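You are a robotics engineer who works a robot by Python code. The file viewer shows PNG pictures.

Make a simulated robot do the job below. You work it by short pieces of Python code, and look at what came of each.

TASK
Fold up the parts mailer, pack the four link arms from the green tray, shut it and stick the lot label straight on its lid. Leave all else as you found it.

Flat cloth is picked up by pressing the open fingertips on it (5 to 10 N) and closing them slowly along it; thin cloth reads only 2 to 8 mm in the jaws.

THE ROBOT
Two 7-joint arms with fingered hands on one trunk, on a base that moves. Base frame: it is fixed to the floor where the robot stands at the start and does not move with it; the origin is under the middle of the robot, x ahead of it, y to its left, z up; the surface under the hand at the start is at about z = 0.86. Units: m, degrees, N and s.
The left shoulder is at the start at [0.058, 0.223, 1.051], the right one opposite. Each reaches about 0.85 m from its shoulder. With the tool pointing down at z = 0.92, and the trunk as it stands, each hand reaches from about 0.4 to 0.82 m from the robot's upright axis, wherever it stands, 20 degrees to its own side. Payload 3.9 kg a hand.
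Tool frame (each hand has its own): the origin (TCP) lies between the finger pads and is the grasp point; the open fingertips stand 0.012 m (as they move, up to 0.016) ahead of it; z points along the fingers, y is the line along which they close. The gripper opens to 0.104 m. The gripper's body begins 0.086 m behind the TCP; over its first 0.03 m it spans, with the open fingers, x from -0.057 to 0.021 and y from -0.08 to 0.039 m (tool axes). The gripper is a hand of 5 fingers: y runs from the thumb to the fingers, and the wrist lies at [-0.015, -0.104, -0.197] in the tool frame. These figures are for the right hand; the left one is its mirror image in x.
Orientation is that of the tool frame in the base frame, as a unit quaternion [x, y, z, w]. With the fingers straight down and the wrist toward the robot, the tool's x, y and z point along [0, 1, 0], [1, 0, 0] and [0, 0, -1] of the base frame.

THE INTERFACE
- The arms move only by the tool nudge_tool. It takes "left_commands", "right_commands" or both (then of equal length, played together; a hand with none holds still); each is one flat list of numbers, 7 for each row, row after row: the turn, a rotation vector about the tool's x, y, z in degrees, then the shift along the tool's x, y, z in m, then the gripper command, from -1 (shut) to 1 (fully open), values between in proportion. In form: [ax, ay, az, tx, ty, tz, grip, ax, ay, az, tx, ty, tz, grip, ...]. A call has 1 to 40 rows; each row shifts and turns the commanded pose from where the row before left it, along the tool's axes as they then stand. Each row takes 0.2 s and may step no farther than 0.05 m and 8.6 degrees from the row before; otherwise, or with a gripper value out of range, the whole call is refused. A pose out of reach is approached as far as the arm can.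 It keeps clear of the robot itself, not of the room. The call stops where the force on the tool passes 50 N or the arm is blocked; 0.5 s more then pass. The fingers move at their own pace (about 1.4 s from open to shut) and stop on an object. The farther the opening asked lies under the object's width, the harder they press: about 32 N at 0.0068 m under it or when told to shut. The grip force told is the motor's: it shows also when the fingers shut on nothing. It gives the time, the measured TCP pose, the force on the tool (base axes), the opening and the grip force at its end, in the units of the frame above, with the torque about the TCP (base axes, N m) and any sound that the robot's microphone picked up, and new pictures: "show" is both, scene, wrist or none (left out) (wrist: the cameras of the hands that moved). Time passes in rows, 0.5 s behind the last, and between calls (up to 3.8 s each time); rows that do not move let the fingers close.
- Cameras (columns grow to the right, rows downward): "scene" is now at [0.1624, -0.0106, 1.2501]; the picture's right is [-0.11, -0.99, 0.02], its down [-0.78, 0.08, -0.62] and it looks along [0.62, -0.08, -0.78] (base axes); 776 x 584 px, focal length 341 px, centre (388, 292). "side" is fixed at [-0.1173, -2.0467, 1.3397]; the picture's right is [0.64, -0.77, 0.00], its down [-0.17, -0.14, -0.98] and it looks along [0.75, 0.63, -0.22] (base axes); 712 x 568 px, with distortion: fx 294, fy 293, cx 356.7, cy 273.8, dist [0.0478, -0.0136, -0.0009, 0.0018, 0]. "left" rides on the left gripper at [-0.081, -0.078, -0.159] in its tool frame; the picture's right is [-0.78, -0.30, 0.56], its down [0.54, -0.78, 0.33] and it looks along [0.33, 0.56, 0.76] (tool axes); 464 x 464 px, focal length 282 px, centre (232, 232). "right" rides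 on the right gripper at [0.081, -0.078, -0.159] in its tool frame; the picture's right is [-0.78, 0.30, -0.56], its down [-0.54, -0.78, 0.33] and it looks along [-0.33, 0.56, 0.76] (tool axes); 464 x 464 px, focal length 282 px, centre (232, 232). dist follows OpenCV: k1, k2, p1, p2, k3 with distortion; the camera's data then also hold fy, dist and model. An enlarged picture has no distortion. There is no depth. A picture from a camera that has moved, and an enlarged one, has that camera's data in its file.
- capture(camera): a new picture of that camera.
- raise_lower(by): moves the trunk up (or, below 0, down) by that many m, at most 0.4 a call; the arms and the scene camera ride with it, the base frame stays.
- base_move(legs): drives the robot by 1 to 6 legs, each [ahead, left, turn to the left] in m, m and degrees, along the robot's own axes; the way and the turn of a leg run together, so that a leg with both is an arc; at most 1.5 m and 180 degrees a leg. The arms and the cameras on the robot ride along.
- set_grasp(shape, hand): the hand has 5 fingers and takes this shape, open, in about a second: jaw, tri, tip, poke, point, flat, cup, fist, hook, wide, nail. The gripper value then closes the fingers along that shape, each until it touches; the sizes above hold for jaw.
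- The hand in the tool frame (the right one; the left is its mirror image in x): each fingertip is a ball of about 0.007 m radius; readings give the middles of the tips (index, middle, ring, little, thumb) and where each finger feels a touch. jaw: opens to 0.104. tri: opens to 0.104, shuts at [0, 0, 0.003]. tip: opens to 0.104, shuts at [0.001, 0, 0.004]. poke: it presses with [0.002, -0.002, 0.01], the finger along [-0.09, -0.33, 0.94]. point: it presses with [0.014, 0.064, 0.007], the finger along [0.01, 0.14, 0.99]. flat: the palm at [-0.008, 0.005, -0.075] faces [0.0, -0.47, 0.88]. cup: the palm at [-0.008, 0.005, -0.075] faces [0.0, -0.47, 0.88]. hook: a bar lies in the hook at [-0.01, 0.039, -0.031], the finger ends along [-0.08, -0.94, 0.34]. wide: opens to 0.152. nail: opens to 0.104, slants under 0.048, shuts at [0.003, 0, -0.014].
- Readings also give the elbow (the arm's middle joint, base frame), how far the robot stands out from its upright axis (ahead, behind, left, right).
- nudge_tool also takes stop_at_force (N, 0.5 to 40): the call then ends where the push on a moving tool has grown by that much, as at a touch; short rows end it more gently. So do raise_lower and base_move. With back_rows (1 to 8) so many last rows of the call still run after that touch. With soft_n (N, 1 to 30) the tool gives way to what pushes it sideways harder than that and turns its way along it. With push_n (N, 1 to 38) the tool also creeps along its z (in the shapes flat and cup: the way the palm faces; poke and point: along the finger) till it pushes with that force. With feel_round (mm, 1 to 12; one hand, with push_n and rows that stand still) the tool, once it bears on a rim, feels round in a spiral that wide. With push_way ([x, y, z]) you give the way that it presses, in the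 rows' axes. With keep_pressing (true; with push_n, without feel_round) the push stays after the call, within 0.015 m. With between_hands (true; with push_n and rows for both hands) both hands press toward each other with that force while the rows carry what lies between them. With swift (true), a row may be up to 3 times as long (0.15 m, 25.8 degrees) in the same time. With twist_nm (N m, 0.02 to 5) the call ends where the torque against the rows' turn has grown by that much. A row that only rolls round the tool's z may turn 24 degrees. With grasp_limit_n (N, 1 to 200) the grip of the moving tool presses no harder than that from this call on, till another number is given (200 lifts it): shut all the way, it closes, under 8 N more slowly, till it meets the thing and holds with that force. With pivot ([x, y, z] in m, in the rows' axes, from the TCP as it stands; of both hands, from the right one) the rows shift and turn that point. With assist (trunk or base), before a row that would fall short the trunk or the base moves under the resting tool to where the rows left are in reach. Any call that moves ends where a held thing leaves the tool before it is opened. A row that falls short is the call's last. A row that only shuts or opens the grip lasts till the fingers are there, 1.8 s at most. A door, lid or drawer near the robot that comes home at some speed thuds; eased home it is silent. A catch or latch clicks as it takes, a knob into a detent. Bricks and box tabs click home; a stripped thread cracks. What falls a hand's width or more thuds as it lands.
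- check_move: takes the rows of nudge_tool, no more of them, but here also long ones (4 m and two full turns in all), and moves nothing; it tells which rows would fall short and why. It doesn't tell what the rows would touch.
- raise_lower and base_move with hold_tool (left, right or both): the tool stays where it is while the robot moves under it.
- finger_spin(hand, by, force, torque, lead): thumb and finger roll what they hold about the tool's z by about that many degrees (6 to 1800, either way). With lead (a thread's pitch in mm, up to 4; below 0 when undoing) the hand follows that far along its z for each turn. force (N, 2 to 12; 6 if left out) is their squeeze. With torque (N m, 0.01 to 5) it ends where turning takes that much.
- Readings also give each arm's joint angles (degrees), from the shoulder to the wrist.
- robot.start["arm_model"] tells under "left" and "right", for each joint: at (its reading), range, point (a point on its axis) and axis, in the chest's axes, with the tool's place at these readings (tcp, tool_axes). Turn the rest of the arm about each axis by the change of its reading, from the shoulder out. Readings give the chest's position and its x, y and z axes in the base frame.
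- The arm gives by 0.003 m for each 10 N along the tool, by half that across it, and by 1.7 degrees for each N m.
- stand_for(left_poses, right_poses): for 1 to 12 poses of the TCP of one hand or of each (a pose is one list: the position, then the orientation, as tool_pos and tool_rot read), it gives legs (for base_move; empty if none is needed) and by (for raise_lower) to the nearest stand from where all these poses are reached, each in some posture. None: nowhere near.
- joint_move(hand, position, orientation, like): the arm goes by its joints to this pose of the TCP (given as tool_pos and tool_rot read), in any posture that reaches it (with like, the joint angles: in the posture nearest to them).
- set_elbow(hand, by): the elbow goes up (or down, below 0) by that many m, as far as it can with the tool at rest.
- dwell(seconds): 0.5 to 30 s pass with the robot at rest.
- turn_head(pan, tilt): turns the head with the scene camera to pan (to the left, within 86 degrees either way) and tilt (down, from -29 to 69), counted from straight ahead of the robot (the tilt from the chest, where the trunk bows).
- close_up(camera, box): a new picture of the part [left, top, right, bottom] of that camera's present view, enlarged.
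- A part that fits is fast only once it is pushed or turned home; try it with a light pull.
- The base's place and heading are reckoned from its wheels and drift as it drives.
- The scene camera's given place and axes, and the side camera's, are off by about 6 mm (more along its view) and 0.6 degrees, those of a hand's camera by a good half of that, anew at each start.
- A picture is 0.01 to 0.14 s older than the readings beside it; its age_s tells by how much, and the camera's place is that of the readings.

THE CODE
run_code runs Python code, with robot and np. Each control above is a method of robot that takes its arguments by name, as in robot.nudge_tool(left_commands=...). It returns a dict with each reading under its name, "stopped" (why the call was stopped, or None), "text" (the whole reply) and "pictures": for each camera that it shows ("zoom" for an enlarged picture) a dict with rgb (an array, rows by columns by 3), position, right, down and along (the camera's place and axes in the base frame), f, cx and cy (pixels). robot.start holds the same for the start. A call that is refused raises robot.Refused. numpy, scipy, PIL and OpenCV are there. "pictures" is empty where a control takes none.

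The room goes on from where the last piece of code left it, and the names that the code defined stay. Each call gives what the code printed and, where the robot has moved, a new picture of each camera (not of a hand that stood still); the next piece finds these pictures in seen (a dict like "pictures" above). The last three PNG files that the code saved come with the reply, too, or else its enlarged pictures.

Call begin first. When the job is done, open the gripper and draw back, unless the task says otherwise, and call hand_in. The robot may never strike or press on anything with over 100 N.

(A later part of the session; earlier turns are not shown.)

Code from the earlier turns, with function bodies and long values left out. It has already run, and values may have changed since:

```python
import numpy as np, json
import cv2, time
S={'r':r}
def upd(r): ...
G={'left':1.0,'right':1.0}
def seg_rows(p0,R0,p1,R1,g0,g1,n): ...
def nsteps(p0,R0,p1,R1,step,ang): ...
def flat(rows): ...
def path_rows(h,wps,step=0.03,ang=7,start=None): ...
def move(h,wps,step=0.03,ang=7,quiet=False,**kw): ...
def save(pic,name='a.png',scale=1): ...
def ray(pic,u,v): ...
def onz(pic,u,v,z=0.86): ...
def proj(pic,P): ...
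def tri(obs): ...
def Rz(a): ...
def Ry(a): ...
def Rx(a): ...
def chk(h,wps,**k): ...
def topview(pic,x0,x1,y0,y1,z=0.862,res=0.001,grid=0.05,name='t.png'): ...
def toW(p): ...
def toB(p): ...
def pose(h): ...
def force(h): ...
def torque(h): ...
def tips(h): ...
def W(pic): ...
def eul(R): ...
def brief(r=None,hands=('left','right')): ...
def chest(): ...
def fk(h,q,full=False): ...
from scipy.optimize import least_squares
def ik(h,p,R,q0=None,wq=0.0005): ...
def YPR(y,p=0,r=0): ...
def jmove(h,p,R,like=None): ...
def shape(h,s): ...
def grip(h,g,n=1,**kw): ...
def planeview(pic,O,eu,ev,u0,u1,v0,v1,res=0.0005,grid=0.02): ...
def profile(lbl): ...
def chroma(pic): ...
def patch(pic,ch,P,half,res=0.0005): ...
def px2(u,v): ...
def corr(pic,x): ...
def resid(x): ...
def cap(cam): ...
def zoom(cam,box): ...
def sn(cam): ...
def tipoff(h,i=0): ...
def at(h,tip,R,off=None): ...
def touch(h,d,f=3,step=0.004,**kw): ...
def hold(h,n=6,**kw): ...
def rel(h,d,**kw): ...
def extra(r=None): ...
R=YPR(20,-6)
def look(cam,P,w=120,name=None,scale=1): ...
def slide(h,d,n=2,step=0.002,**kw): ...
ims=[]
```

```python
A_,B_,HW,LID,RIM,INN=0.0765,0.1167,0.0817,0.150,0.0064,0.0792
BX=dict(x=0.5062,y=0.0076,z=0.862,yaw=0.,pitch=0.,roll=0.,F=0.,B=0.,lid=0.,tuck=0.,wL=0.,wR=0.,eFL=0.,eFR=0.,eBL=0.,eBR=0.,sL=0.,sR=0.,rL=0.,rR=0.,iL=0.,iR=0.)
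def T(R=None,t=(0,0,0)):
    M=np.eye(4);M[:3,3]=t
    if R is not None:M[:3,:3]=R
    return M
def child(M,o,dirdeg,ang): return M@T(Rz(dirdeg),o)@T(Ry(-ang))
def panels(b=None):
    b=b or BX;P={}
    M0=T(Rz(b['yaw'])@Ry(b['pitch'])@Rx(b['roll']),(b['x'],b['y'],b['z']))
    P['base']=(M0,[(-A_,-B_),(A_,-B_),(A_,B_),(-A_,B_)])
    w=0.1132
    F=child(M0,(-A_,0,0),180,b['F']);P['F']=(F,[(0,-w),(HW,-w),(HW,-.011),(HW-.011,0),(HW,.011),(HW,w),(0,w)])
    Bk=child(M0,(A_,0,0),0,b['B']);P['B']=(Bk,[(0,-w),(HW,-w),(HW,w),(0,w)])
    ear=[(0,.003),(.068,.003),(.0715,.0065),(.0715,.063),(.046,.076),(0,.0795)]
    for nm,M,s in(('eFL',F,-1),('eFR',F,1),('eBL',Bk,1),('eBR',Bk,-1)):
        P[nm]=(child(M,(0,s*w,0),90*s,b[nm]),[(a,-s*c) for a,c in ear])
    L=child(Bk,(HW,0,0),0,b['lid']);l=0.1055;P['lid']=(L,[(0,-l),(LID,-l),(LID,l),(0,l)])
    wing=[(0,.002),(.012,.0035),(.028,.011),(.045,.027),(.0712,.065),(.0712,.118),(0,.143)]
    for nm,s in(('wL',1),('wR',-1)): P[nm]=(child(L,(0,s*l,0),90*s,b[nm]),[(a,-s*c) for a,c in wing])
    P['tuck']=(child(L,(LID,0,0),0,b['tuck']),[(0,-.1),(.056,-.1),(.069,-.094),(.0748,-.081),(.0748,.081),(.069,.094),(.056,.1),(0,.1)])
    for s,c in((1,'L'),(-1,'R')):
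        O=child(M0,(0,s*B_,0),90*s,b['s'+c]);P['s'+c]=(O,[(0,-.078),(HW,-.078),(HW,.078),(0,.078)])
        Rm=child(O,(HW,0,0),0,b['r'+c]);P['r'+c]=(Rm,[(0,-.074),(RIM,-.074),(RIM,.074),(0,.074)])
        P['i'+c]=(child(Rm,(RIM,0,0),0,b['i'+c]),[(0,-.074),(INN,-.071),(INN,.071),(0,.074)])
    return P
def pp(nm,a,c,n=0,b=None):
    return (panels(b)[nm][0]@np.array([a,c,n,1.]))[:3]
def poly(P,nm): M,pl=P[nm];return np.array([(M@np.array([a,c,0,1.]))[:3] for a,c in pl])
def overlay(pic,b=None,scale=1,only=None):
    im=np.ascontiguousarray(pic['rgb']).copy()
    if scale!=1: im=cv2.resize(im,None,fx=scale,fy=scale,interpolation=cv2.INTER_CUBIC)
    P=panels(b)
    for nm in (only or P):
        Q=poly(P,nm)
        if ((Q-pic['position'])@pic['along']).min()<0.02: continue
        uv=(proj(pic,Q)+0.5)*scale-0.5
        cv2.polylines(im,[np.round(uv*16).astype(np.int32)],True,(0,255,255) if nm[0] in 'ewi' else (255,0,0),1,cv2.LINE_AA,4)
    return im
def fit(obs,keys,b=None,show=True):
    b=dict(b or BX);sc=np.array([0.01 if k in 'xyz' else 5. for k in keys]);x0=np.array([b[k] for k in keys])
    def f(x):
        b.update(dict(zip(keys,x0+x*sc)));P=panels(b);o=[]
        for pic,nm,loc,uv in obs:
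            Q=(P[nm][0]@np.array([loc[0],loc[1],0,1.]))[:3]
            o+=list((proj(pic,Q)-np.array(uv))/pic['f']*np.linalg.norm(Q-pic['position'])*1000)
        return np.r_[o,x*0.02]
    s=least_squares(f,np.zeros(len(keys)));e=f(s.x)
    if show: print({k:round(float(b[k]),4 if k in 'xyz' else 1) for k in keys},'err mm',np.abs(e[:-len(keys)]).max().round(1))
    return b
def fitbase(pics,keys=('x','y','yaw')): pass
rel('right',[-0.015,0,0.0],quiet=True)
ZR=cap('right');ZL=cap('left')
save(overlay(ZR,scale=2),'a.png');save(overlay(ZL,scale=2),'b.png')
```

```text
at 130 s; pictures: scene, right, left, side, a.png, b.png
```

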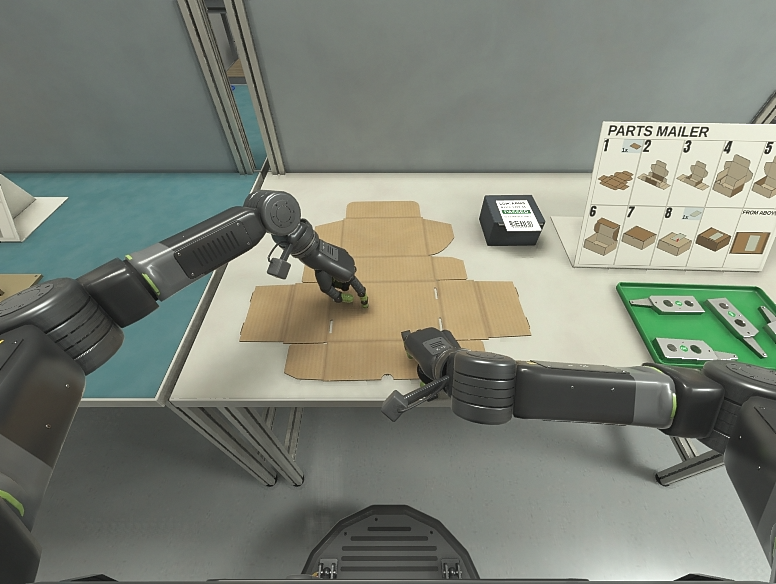

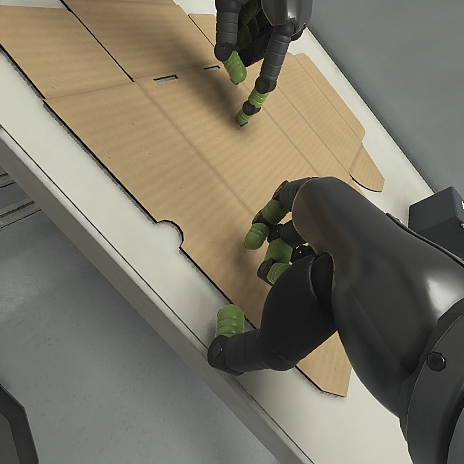

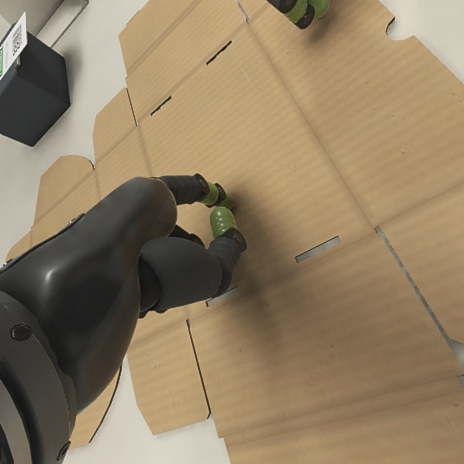

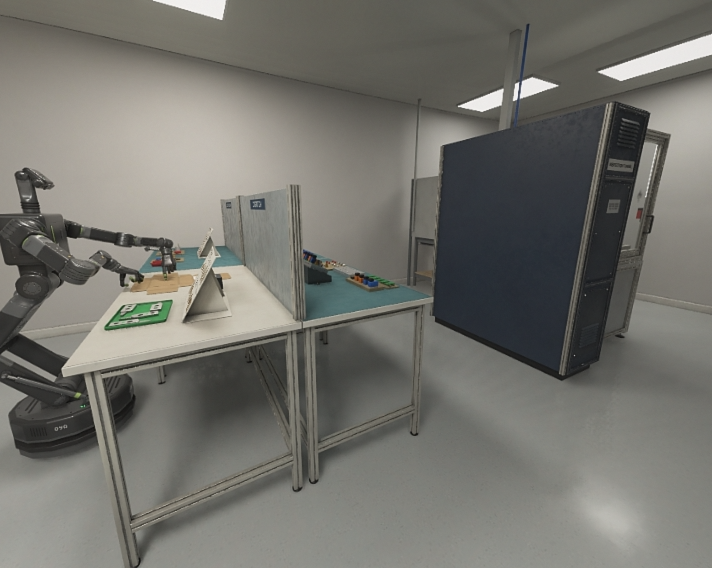

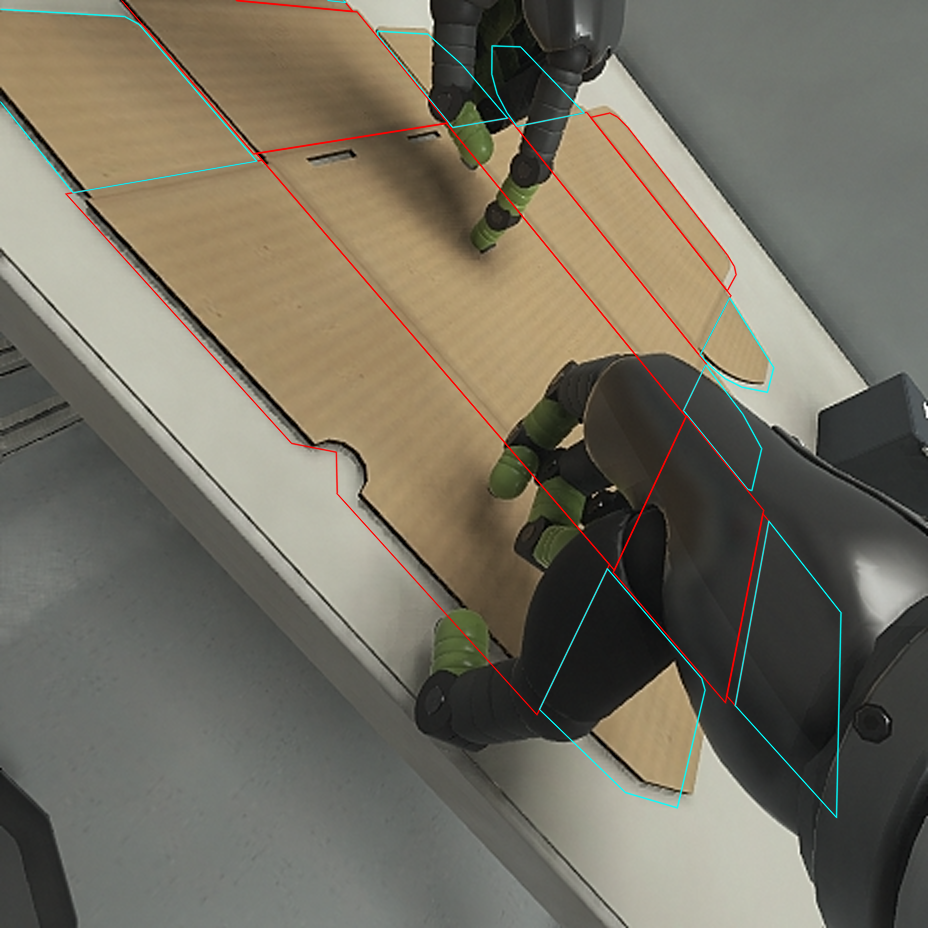

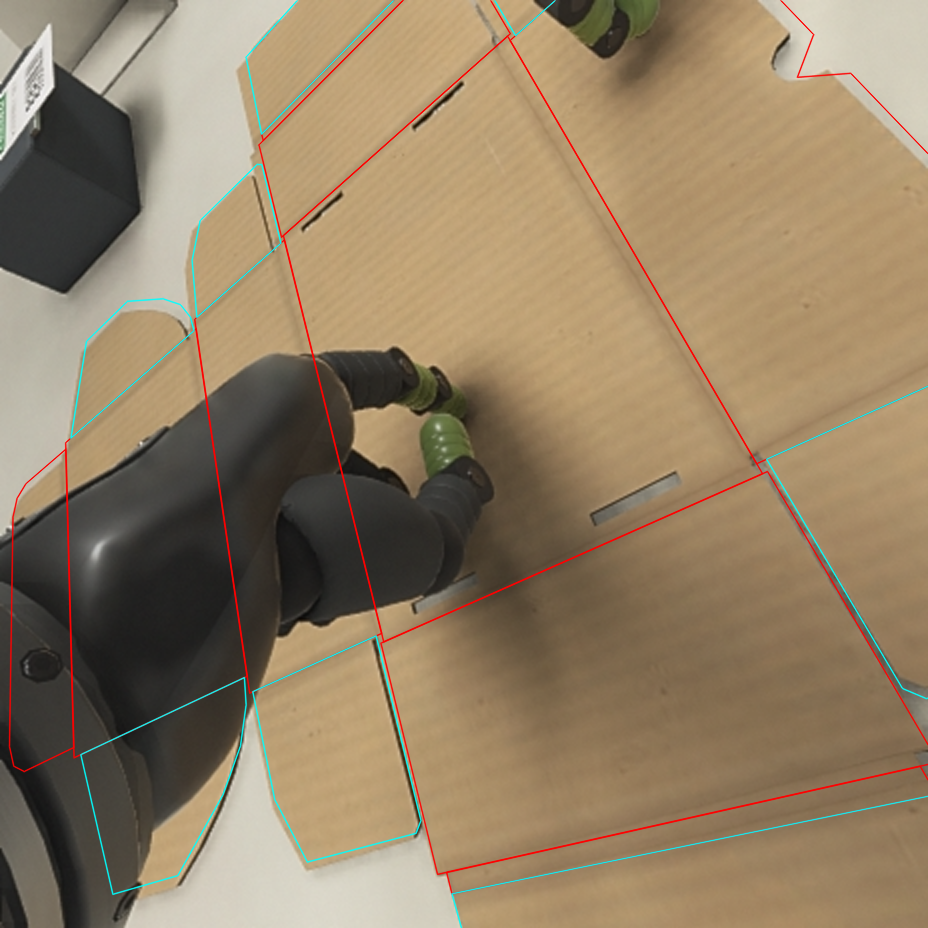

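```python
def bmask(pic):
    a=cv2.GaussianBlur(pic['rgb'].astype(np.float32),(0,0),0.7);s=a.sum(2)+1
    m=((a[...,0]-a[...,2])/s>0.075)&((a[...,0]-a[...,1])/s>0.022)&((a[...,0]-a[...,1])/s<0.16)&(s>110)
    m=cv2.morphologyEx(m.astype(np.uint8),cv2.MORPH_OPEN,np.ones((3,3),np.uint8))
    green=((a[...,1]-a[...,0])/s>0.01)&((a[...,1]-a[...,2])/s>0.1)
    k=max(5,int(pic['f']/55)|1)
    dark=cv2.morphologyEx(((s<270)&(m==0)|green).astype(np.uint8),cv2.MORPH_OPEN,np.ones((k,k),np.uint8))
    return m,cv2.dilate(dark,np.ones((k+4,k+4),np.uint8))
def bpoints(pic,b,margin=0.03,nmax=500):
    m,dark=bmask(pic)
    cs,_=cv2.findContours(m,cv2.RETR_LIST,cv2.CHAIN_APPROX_NONE)
    cs=[c[:,0] for c in cs if len(c)>90]
    if not cs: return np.zeros((0,2))
    pts=np.vstack(cs);H,Wd=m.shape
    pts=pts[(pts[:,0]>2)&(pts[:,1]>2)&(pts[:,0]<Wd-3)&(pts[:,1]<H-3)]
    pts=pts[dark[pts[:,1],pts[:,0]]==0].astype(float)
    pts=pts[::max(1,len(pts)//nmax)]
    if len(pts): pts=pts[np.abs(sdist(pic,pts,panels(b)))<margin*1000]
    return pts
def sdist(pic,pts,P):
    best=np.full(len(pts),1e9)
    for nm in P:
        Q=poly(P,nm);zz=(Q-pic['position'])@pic['along']
        if zz.min()<0.01: continue
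        a=proj(pic,Q);bb=np.roll(a,-1,0);e=bb-a
        d=pts[:,None]-a[None];t=np.clip((d*e).sum(2)/((e*e).sum(1)+1e-9),0,1)
        dist=np.linalg.norm(d-t[...,None]*e,axis=2).min(1)
        cr=((a[None,:,1]>pts[:,None,1])!=(bb[None,:,1]>pts[:,None,1]))&(pts[:,None,0]<a[None,:,0]+d[...,1]*e[None,:,0]/(e[None,:,1]+1e-12))
        ins=cr.sum(1)%2==1
        best=np.minimum(best,np.where(ins,-dist,dist)*np.linalg.norm(Q.mean(0)-pic['position'])/pic['f']*1000)
    return best
def autofit(pics,keys,b=None,margin=0.03,commit=True):
    b=dict(b or BX);sc=np.array([0.01 if k in('x','y','z') else 5. for k in keys])
    for mg,fs in((margin,5),(0.006,1)):
        x0=np.array([b[k] for k in keys]);PT=[bpoints(p,b,mg) for p in pics]
        def f(x):
            b.update(dict(zip(keys,x0+x*sc)));P=panels(b)
            return np.r_[np.concatenate([sdist(p,q,P) for p,q in zip(pics,PT) if len(q)]),x*0.5]
        s=least_squares(f,np.zeros(len(keys)),loss='cauchy',f_scale=fs,diff_step=None,max_nfev=25);e=f(s.x)
    try: sd=np.sqrt(np.diag(np.linalg.inv(s.jac.T@s.jac)))*sc*3
    except Exception: sd=sc*99
    print(' '.join('%s=%.4f'%(k,b[k]) if k in('x','y','z') else '%s=%.1f(%.0f)'%(k,b[k],d) for k,d in zip(keys,sd)),'| med',np.median(abs(e)).round(2),[len(q) for q in PT])
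    if commit: BX.update(b)
    return b
def zscene(w=330,c=None):
    return look('scene',[BX['x']+0.03,BX['y'],0.9] if c is None else c,w)
t0=time.time();ZS=zscene()
autofit([ZS,ZR,ZL],['x','y','yaw','F','B','sL','sR']);print(time.time()-t0)
save(overlay(ZS,scale=1.3),'a.png')
```

```text
x=0.5107 y=0.0076 yaw=1.2(0) F=1.7(0) B=-0.2(0) sL=-0.7(0) sR=-0.2(0) | med 0.46 [588, 634, 756]
5.8728930950164795
at 130 s; pictures: a.png
```

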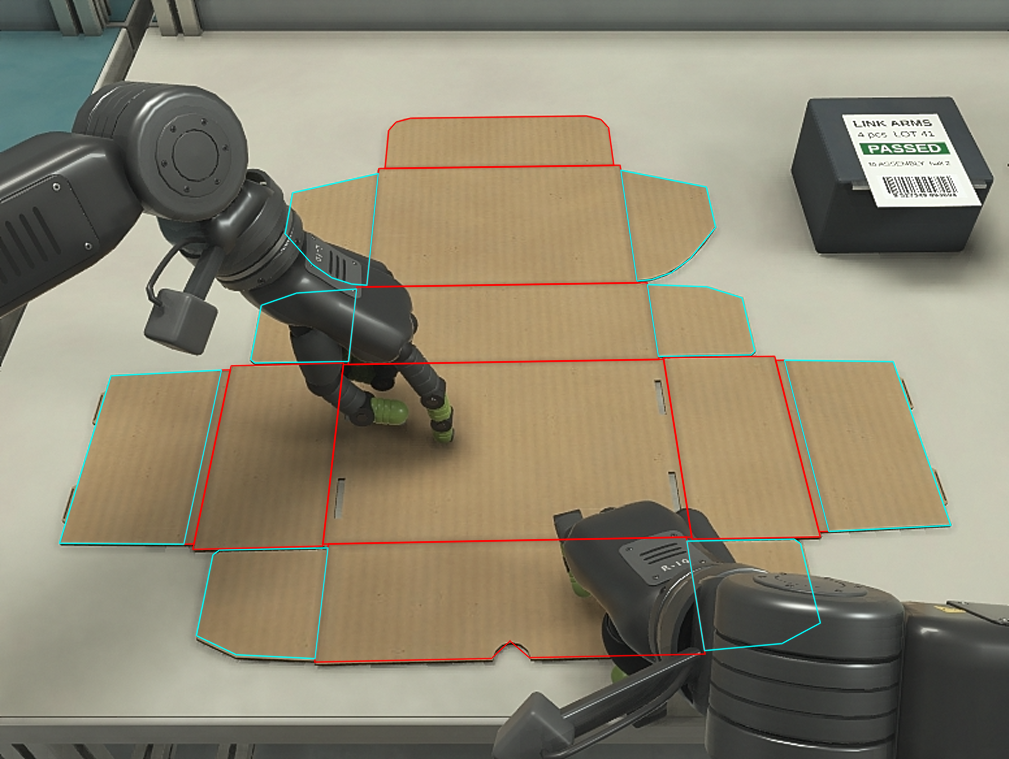

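```python
hold('left',12)
R=YPR(12,-4);o=tipoff('right',4)
move('right',[at('right',[0.340,0.025+0.015,0.88],R,o)],quiet=True)
touch('right',[0,0,-0.02],2,quiet=True);print(tips('right')[4])
def pushmove(h,wps,way,n=3,step=0.003,**kw):
    return move(h,wps,step=step,push_n=n,push_way=[float(a) for a in pose(h)[1].T@np.array(way,float)],**kw)
slide('right',[0.008,0,0],1.5);print(tips('right')[4])
ims=[look('right',tips('right')[4],160)['rgb']]
p,R=pose('right')
pushmove('right',[(p+[0.001,0,0],),(p+[0.002,0,0.001],),(p+[0.0025,0,0.01],),(p+[0.005,0,0.02],)],[1,0,0],3,0.002);print(tips('right')[4])
ims.append(look('right',tips('right')[4],160)['rgb'])
save(np.hstack(ims),'a.png')
```

```text
t 131.2 stopped: None
  left p [0.524  0.1141 0.8774] ypr [-84.5   8.1   0.3] F [ 2.1  1.  11.2] T [-0.77  0.07  0.09] w 0.0 ff 0.0 J [ 68  31 -74  74  91 -68 -49]
  > left_mean force: [1.5, 0.85, 10.35]
  > left_still pressing with: 12
  > left_touch: [[-0.0137, 0.0687, 0.0049], -, -, -, -]
  > right_mean force: [0.12, 0.11, -0.22]
[0.3396 0.0391 0.8693]
t 135.2 stopped: None
  right p [0.3763 0.0443 0.8547] ypr [11.8 -4.  -0.1] F [0.  0.4 1.7] T [ 0.04  0.05 -0.02] w 0.0446 ff 0.2 J [ 50  16 -84 114  12 -92  76]
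  > left_still pressing with: 12
  > left_touch: [[-0.0138, 0.0686, 0.0047], -, -, -, -]
  > right_touch: [-, -, -, -, [-0.0024, -0.0294, -0.0068]]
[0.3457 0.0388 0.8676]
t 138.1 stopped: None
  right p [0.3822 0.0449 0.8746] ypr [11.8 -4.2 -0.1] F [-0.1 -0.   0.9] T [-0.01  0.02 -0.01] w 0.0442 ff 0.1 J [ 52  16 -82 116  14 -94  75]
  > left_still pressing with: 12
  > left_touch: [[-0.0137, 0.0677, 0.005], -, -, -, -]
[0.3515 0.0395 0.8874]
at 138 s; pictures: scene, right, left, side, a.png
```

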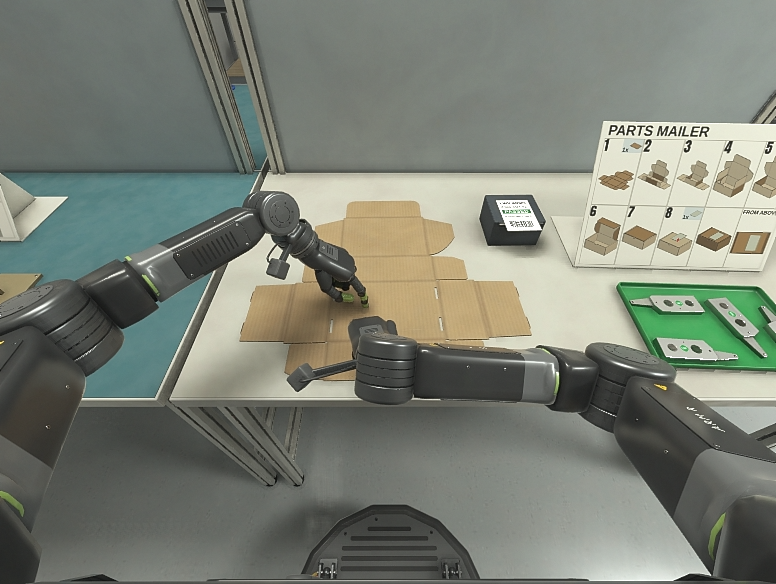

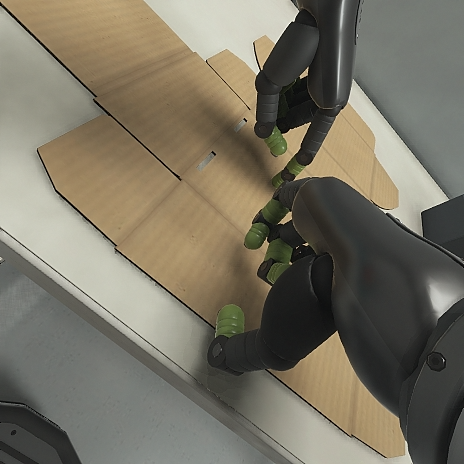

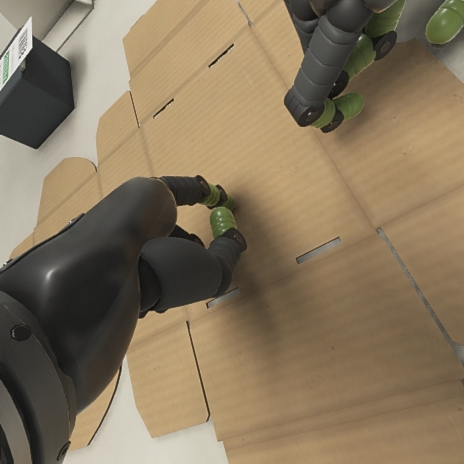

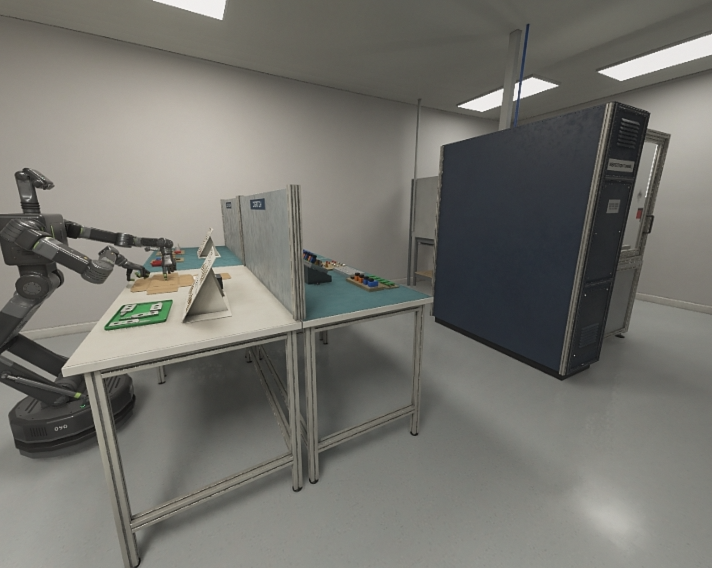

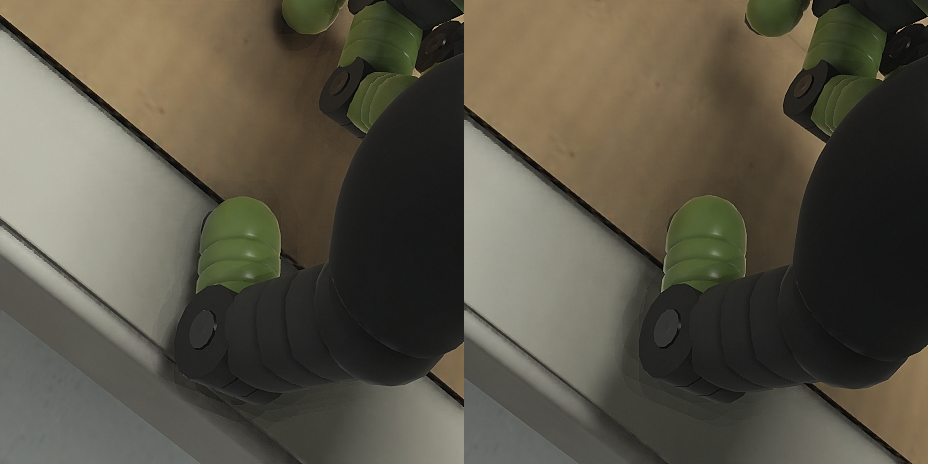

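```python
def tch(h):
    t=S['r'].get(h+'_touch');return t
def log(h,i=0,tag=''):
    p,R=pose(h);t=tch(h);tp=np.array(S['r'][h+'_fingertips'])
    s=''
    if t:
        for k,a in enumerate(t):
            if a is not None and not isinstance(a,str): s+=' c%d:%s'%(k,(R@(np.array(a)-tp[k])*1000).round(1))
    print(tag,h,'tip',tips(h)[i],'F',force(h).round(1),s,S['r']['stopped'] and S['r']['stopped'][:60] or '')
R=YPR(10,-4);o=tipoff('right',4)
move('right',[at('right',[0.341,0.04,0.887],R,o),at('right',[0.341,0.04,0.876],R,o)],quiet=True)
touch('right',[0,0,-0.02],2,quiet=True);print(tch('right'));log('right',4)
for k in range(8):
    slide('right',[0.002,0,0],1.5,quiet=True);log('right',4)
    if force('right')[0]<-4: break
ims=[look('right',tips('right')[4],160)['rgb']]
for k in range(4):
    rel('right',[0.0007,0,0.002],quiet=True);log('right',4,'up');log('left')
ims.append(look('right',tips('right')[4],160)['rgb'])
save(np.hstack(ims),'a.png')
```

```text
[None, None, None, None, [-0.003, -0.033, -0.0074]]
 right tip [0.342  0.0396 0.8678] F [ 0.5 -0.4  0.2]  c4:[-1.7 -4.3 -7.8] stopped in row 4 (right hand): the force on the tool changed
 right tip [0.3418 0.0393 0.8689] F [-0.4 -0.5  1.7]  c4:[-0.1 -2.9 -8.1] 
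 right tip [0.3442 0.0386 0.8674] F [-1.4  0.4  1.6]  c4:[ 0.1 -3.  -7.7] 
 right tip [0.3463 0.0394 0.8671] F [-1.5 -1.2  1.6]  c4:[ 3.7 -2.4 -7.3] 
 right tip [0.3463 0.0394 0.8681] F [-5.  -2.2  2.7]  c4:[ 4.6 -1.4 -6.2] 
up right tip [0.3451 0.0406 0.8684] F [-4.8 -0.1 -0.9]  c4:[ 6.3 -2.2 -7.4] 
 left tip [0.5155 0.0488 0.8698] F [ 1.9 -0.3 10.3]  c0:[-0.6 -4.  -5.6] 
up right tip [0.3474 0.04   0.8694] F [-6.5 -1.6 -1.2]  c4:[ 6.  -3.  -7.2] 
 left tip [0.5154 0.05   0.8696] F [ 2.4  2.2 11.7]  c0:[-0.2 -5.8 -5.7] 
up right tip [0.3488 0.0407 0.8719] F [-7.5 -0.1 -1.5]  c4:[ 6.  -2.2 -7.4] 
 left tip [0.5159 0.0495 0.8698] F [ 2.5  1.6 11.9]  c0:[ 0.3 -5.8 -5.2] 
up right tip [0.3498 0.0401 0.8728] F [-7.5 -1.  -0.5]  c4:[ 4.9 -1.8 -7.8] 
 left tip [0.5158 0.0495 0.8698] F [ 3.   0.4 12.6]  c0:[-0.3 -4.3 -5.5]
at 145 s; pictures: scene, right, side, a.png
```

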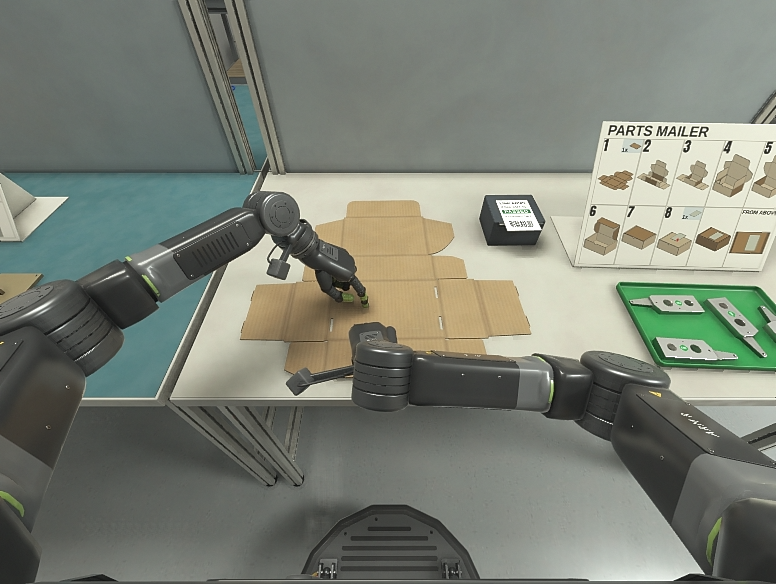

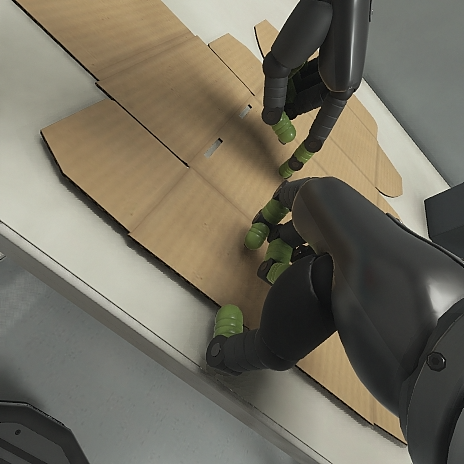

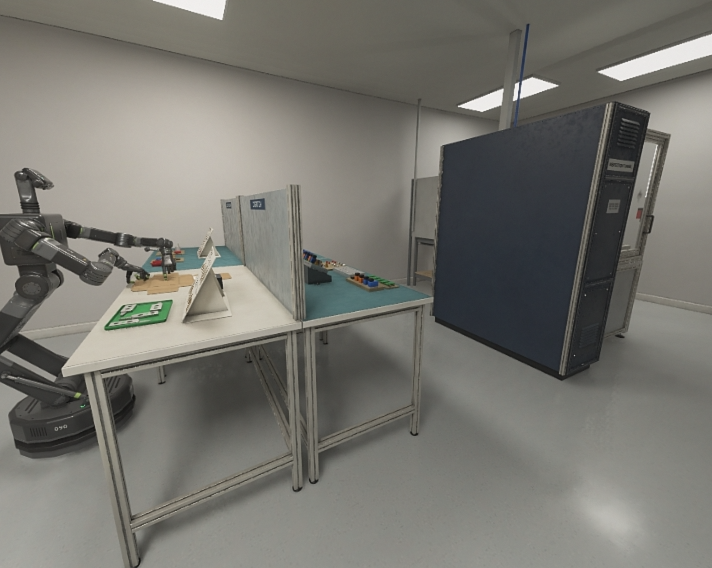

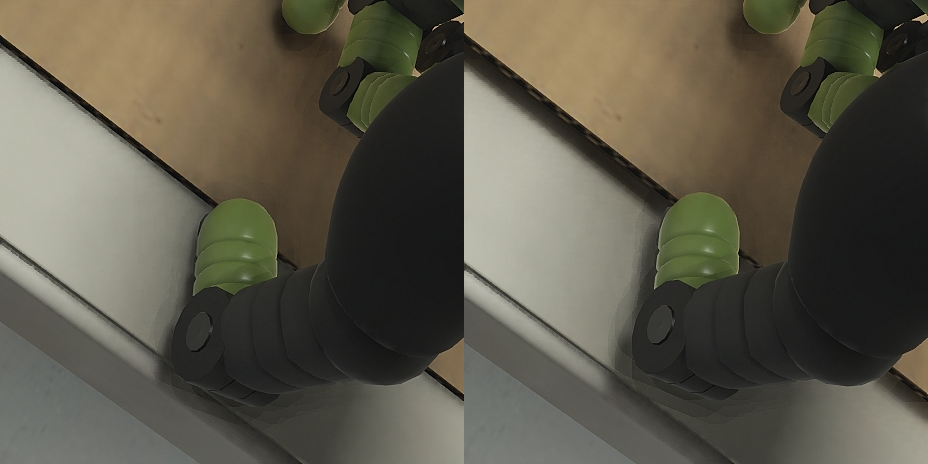

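```python
def arc_lift(h,i,hinge,out,ang1,dang=3,fr=4,noff=(0.0055,-0.0075)):
    # nail tip follows an arc round the hinge; out = horizontal unit vector from hinge to flap edge
    out=np.array(out,float);up=np.array([0,0,1.])
    for k in range(40):
        c=tips(h)[i]-out*noff[0]+up*noff[1]-hinge;a=np.arctan2(c@up,c@out);rad=np.hypot(c@up,c@out)
        er=out*np.cos(a)+up*np.sin(a);F=force(h)
        if np.degrees(a)>=ang1: break
        a2=a+np.radians(dang);e2=out*np.cos(a2)+up*np.sin(a2)
        dr=np.clip((F@er-fr)*0.00025,-0.0008,0.001)
        rel(h,e2*(rad+dr)-er*rad,quiet=True)
        et=-out*np.sin(a2)+up*np.cos(a2)
        print('ang %.1f rad %.4f Fr %.1f Ft %.1f'%(np.degrees(a2),rad,force(h)@e2,force(h)@et),'touch' if tch(h) and tch(h)[i] else 'NO')
        if not(tch(h) and tch(h)[i]): break
arc_lift('right',4,np.array([0.436,0,0.861]),[-1,0,0],35)
ZS=zscene();ZR=cap('right');ZL=cap('left');BX['F']=35;BX['sL']=BX['sR']=BX['B']=0
autofit([ZS,ZR,ZL],['x','y','yaw','F'])
rel('right',[-0.025,0,0.0],quiet=True)
ZS=zscene();ZR=cap('right');ZL=cap('left');BX['F']=25
autofit([ZS,ZR,ZL],['x','y','yaw','F'])
```

```text
ang 6.1 rad 0.0809 Fr 5.6 Ft -1.4 touch
ang 9.2 rad 0.0825 Fr 0.4 Ft 0.3 NO
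x=0.5140 y=0.0070 yaw=1.1(0) F=1.1(0) | med 0.66 [492, 740, 701]
x=0.5133 y=0.0073 yaw=1.1(0) F=0.4(0) | med 0.75 [522, 658, 720]
at 147 s; pictures: scene, right, side, 209_zoom.png, 214_zoom.png
```

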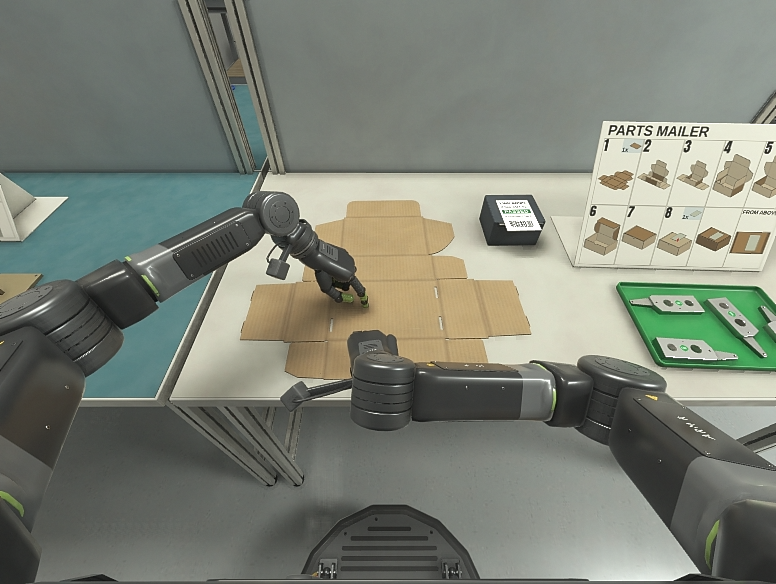

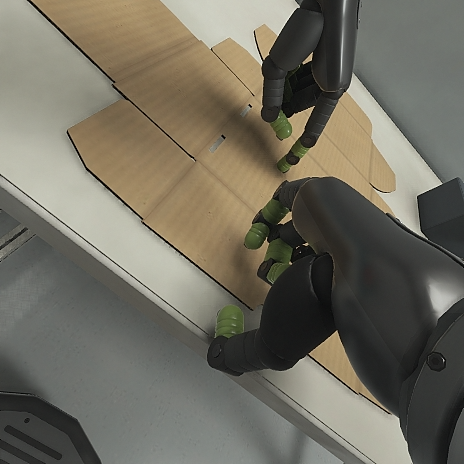

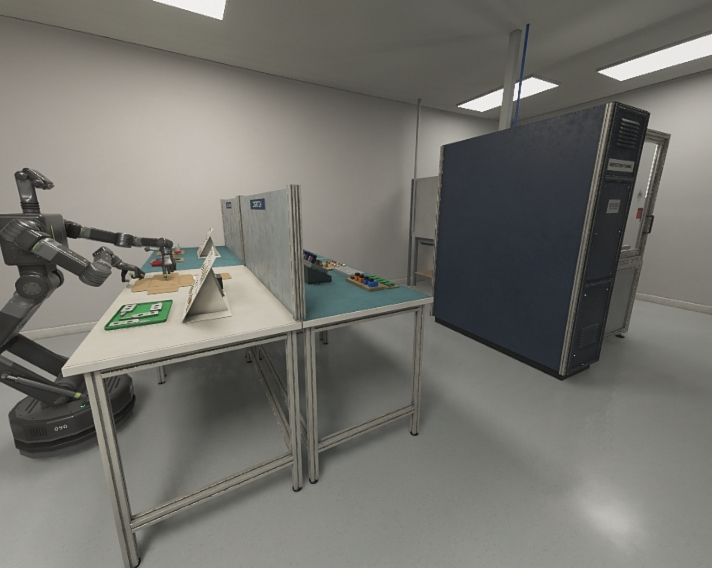

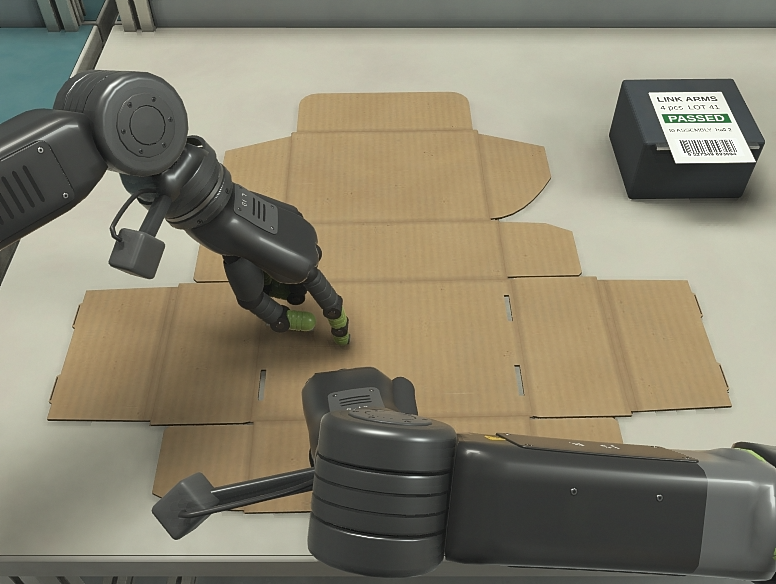

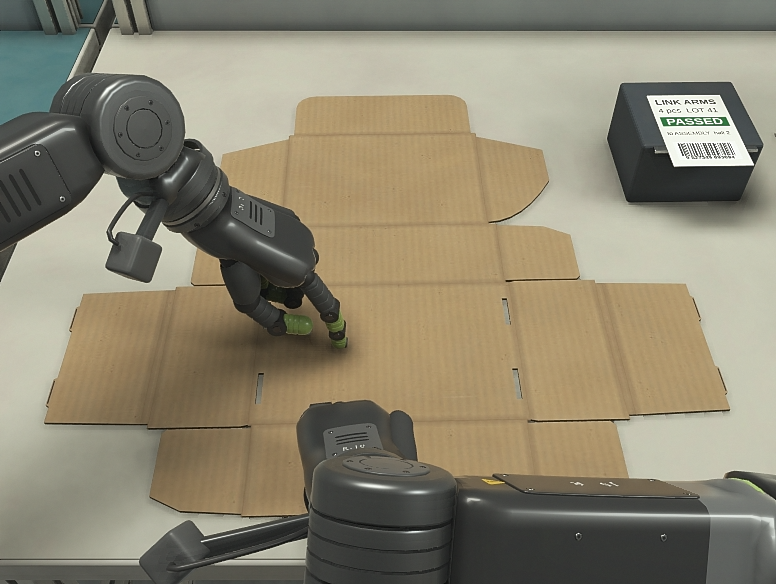

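```python
def move2(wl,wr,step=0.03,ang=7,quiet=False,**kw):
    # equal-length waypoint lists, played together
    st={h:pose(h) for h in('left','right')};rows={'left':[],'right':[]}
    for a,b in zip(wl,wr):
        tg={}
        for h,w in(('left',a),('right',b)):
            p0,R0=st[h];w=w or (None,)
            tg[h]=(p0 if w[0] is None else np.array(w[0],float),R0 if len(w)<2 or w[1] is None else w[1])
            if len(w)>2 and w[2] is not None: G[h]=w[2]
        n=max(nsteps(*st[h],*tg[h],step,ang) for h in tg)
        for h in tg: rows[h]+=seg_rows(*st[h],*tg[h],G[h],G[h],n);st[h]=tg[h]
    for i in range(0,len(rows['left']),40):
        r=upd(robot.nudge_tool(left_commands=flat(rows['left'][i:i+40]),right_commands=flat(rows['right'][i:i+40]),**kw))
        if r['stopped']: break
    if not quiet: brief(r);extra(r)
    return r
def wt(h,tip,R,off=None): return at(h,tip,R,off)
rel('right',[0,-0.05,0.08],quiet=True);rel('left',[0,0,0.03],quiet=True)
shape('right','point')
RL=YPR(-40,10);RR=YPR(40,10)
move2([at('left',[0.54,0.09,0.90],RL),at('left',[0.54,0.09,0.878],RL)],[at('right',[0.54,-0.075,0.92],RR),at('right',[0.54,-0.075,0.878],RR)],quiet=True)
for h in('left','right'):
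    touch(h,[0,0,-0.02],2,quiet=True);rel(h,[0,0,-0.003],quiet=True);log(h)
pl,pr=pose('left')[0],pose('right')[0]
move2([(pl+[-0.068,0,0],)],[(pr+[-0.071,0,0],)],step=0.006)
move2([(pose('left')[0]+[0,0.05,0.1],)],[(pose('right')[0]+[0,-0.05,0.1],)],quiet=True)
BX.update(x=0.445,F=0,yaw=0)
autofit([zscene(),cap('left'),cap('right')],['x','y','yaw'])
save(overlay(zscene()),'a.png')
```

```text
left tip [0.541  0.0904 0.8692] F [-1.6  0.5  4.5]  c0:[ 3.1 -1.3 -5.4] 
 right tip [ 0.5395 -0.0751  0.8693] F [-0.8 -0.3  4.4]  c0:[ 4.9  0.9 -5.9] 
t 160.7 stopped: None
  left p [0.433  0.1386 0.8791] ypr [-40.1   9.5  -0.1] F [ 0.3 -0.3  0.4] T [-0.    0.01  0.03] w 0.0961 ff 0.0 J [ 63  48 -77 111  59 -64  24]
  right p [ 0.4313 -0.1265  0.8797] ypr [39.9  9.3  0.1] F [2.  0.8 3.8] T [ 0.19 -0.18 -0.08] w 0.0 ff 0.0 J [ 53  43 -65 111  54 -71  21]
  > left_touch: [[-0.0145, 0.0635, 0.0062], -, -, -, -]
  > right_touch: [[0.0139, 0.0677, 0.0052], -, -, -, -]
x=0.4312 y=0.0045 yaw=1.2(0) | med 0.66 [222, 302, 282]
at 162 s; pictures: scene, right, left, side, a.png
```

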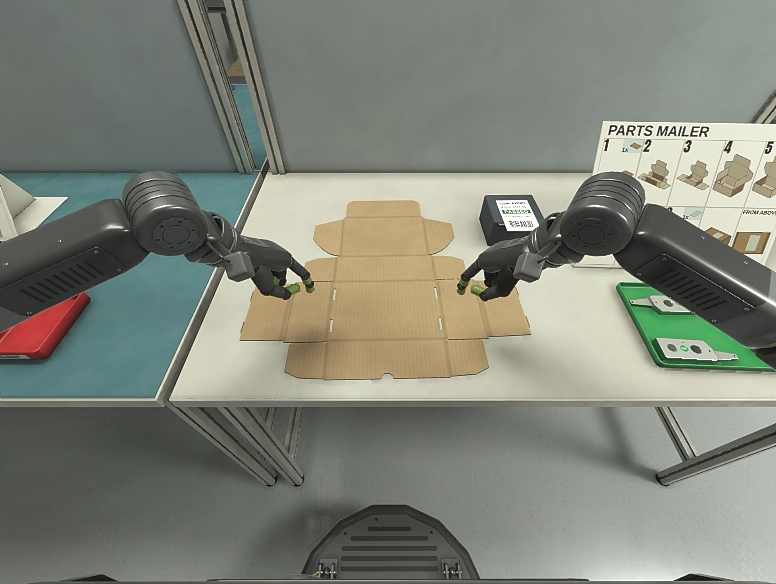

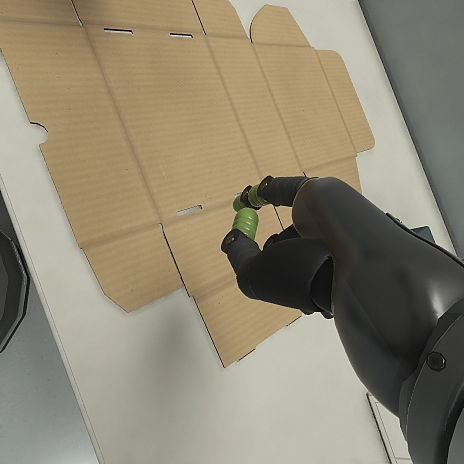

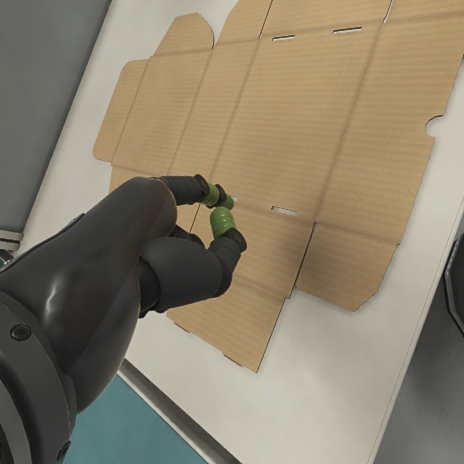

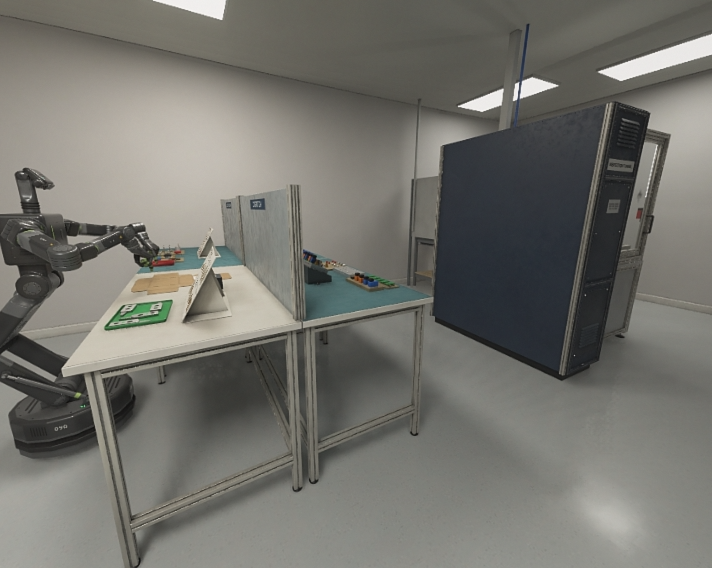

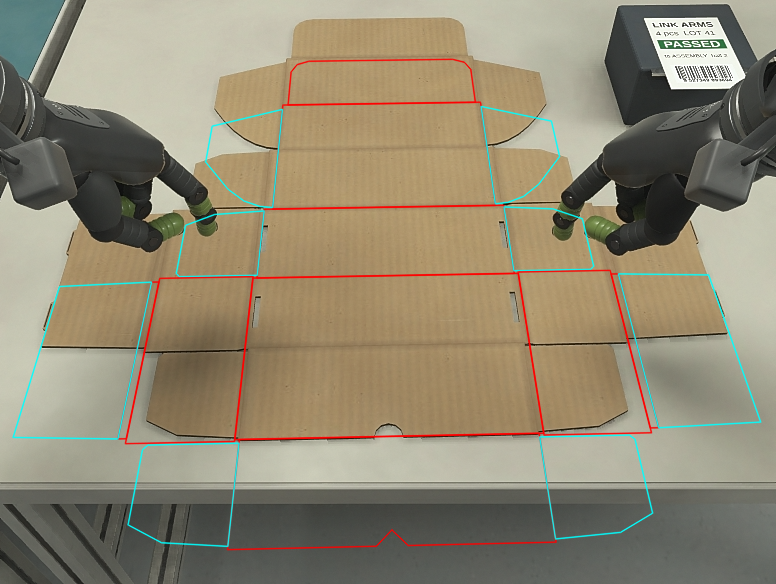

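```python
BX.update(x=0.5133,y=0.0073,yaw=1.1)
RL=YPR(-40,-14);RR=YPR(40,-14)
move2([at('left',[0.54,0.09,0.90],RL),at('left',[0.54,0.09,0.878],RL)],[at('right',[0.54,-0.075,0.92],RR),at('right',[0.54,-0.075,0.878],RR)],quiet=True)
for h in('left','right'):
    touch(h,[0,0,-0.02],2,quiet=True);rel(h,[0,0,-0.003],quiet=True);log(h)
pl,pr=pose('left')[0],pose('right')[0]
move2([(pl+[-0.03,0,0],)],[(pr+[-0.033,0,0],)],step=0.005,quiet=True);log('left');log('right')
BX.update(x=0.485,yaw=0)
autofit([zscene(),cap('left'),cap('right')],['x','y','yaw'])
save(overlay(zscene()),'a.png')
```

```text
left tip [0.5396 0.0894 0.8668] F [-1.   1.7  4.1]  c0:[-0.1 -0.9 -4.8] 
 right tip [ 0.5399 -0.0749  0.8686] F [-0.2  0.1  2.3]  c0:[ 0.1 -0.8 -4.8] 
 left tip [0.508  0.0899 0.868 ] F [-0.3 -0.2  2.8]  c0:[-0.4 -0.2 -4.1] 
 right tip [ 0.5075 -0.0758  0.8684] F [0.6 0.9 4.2]  c0:[ 0.4  0.  -5. ] 
x=0.5075 y=0.0075 yaw=0.9(0) | med 1.15 [541, 659, 727]
at 170 s; pictures: scene, right, left, side, a.png
```

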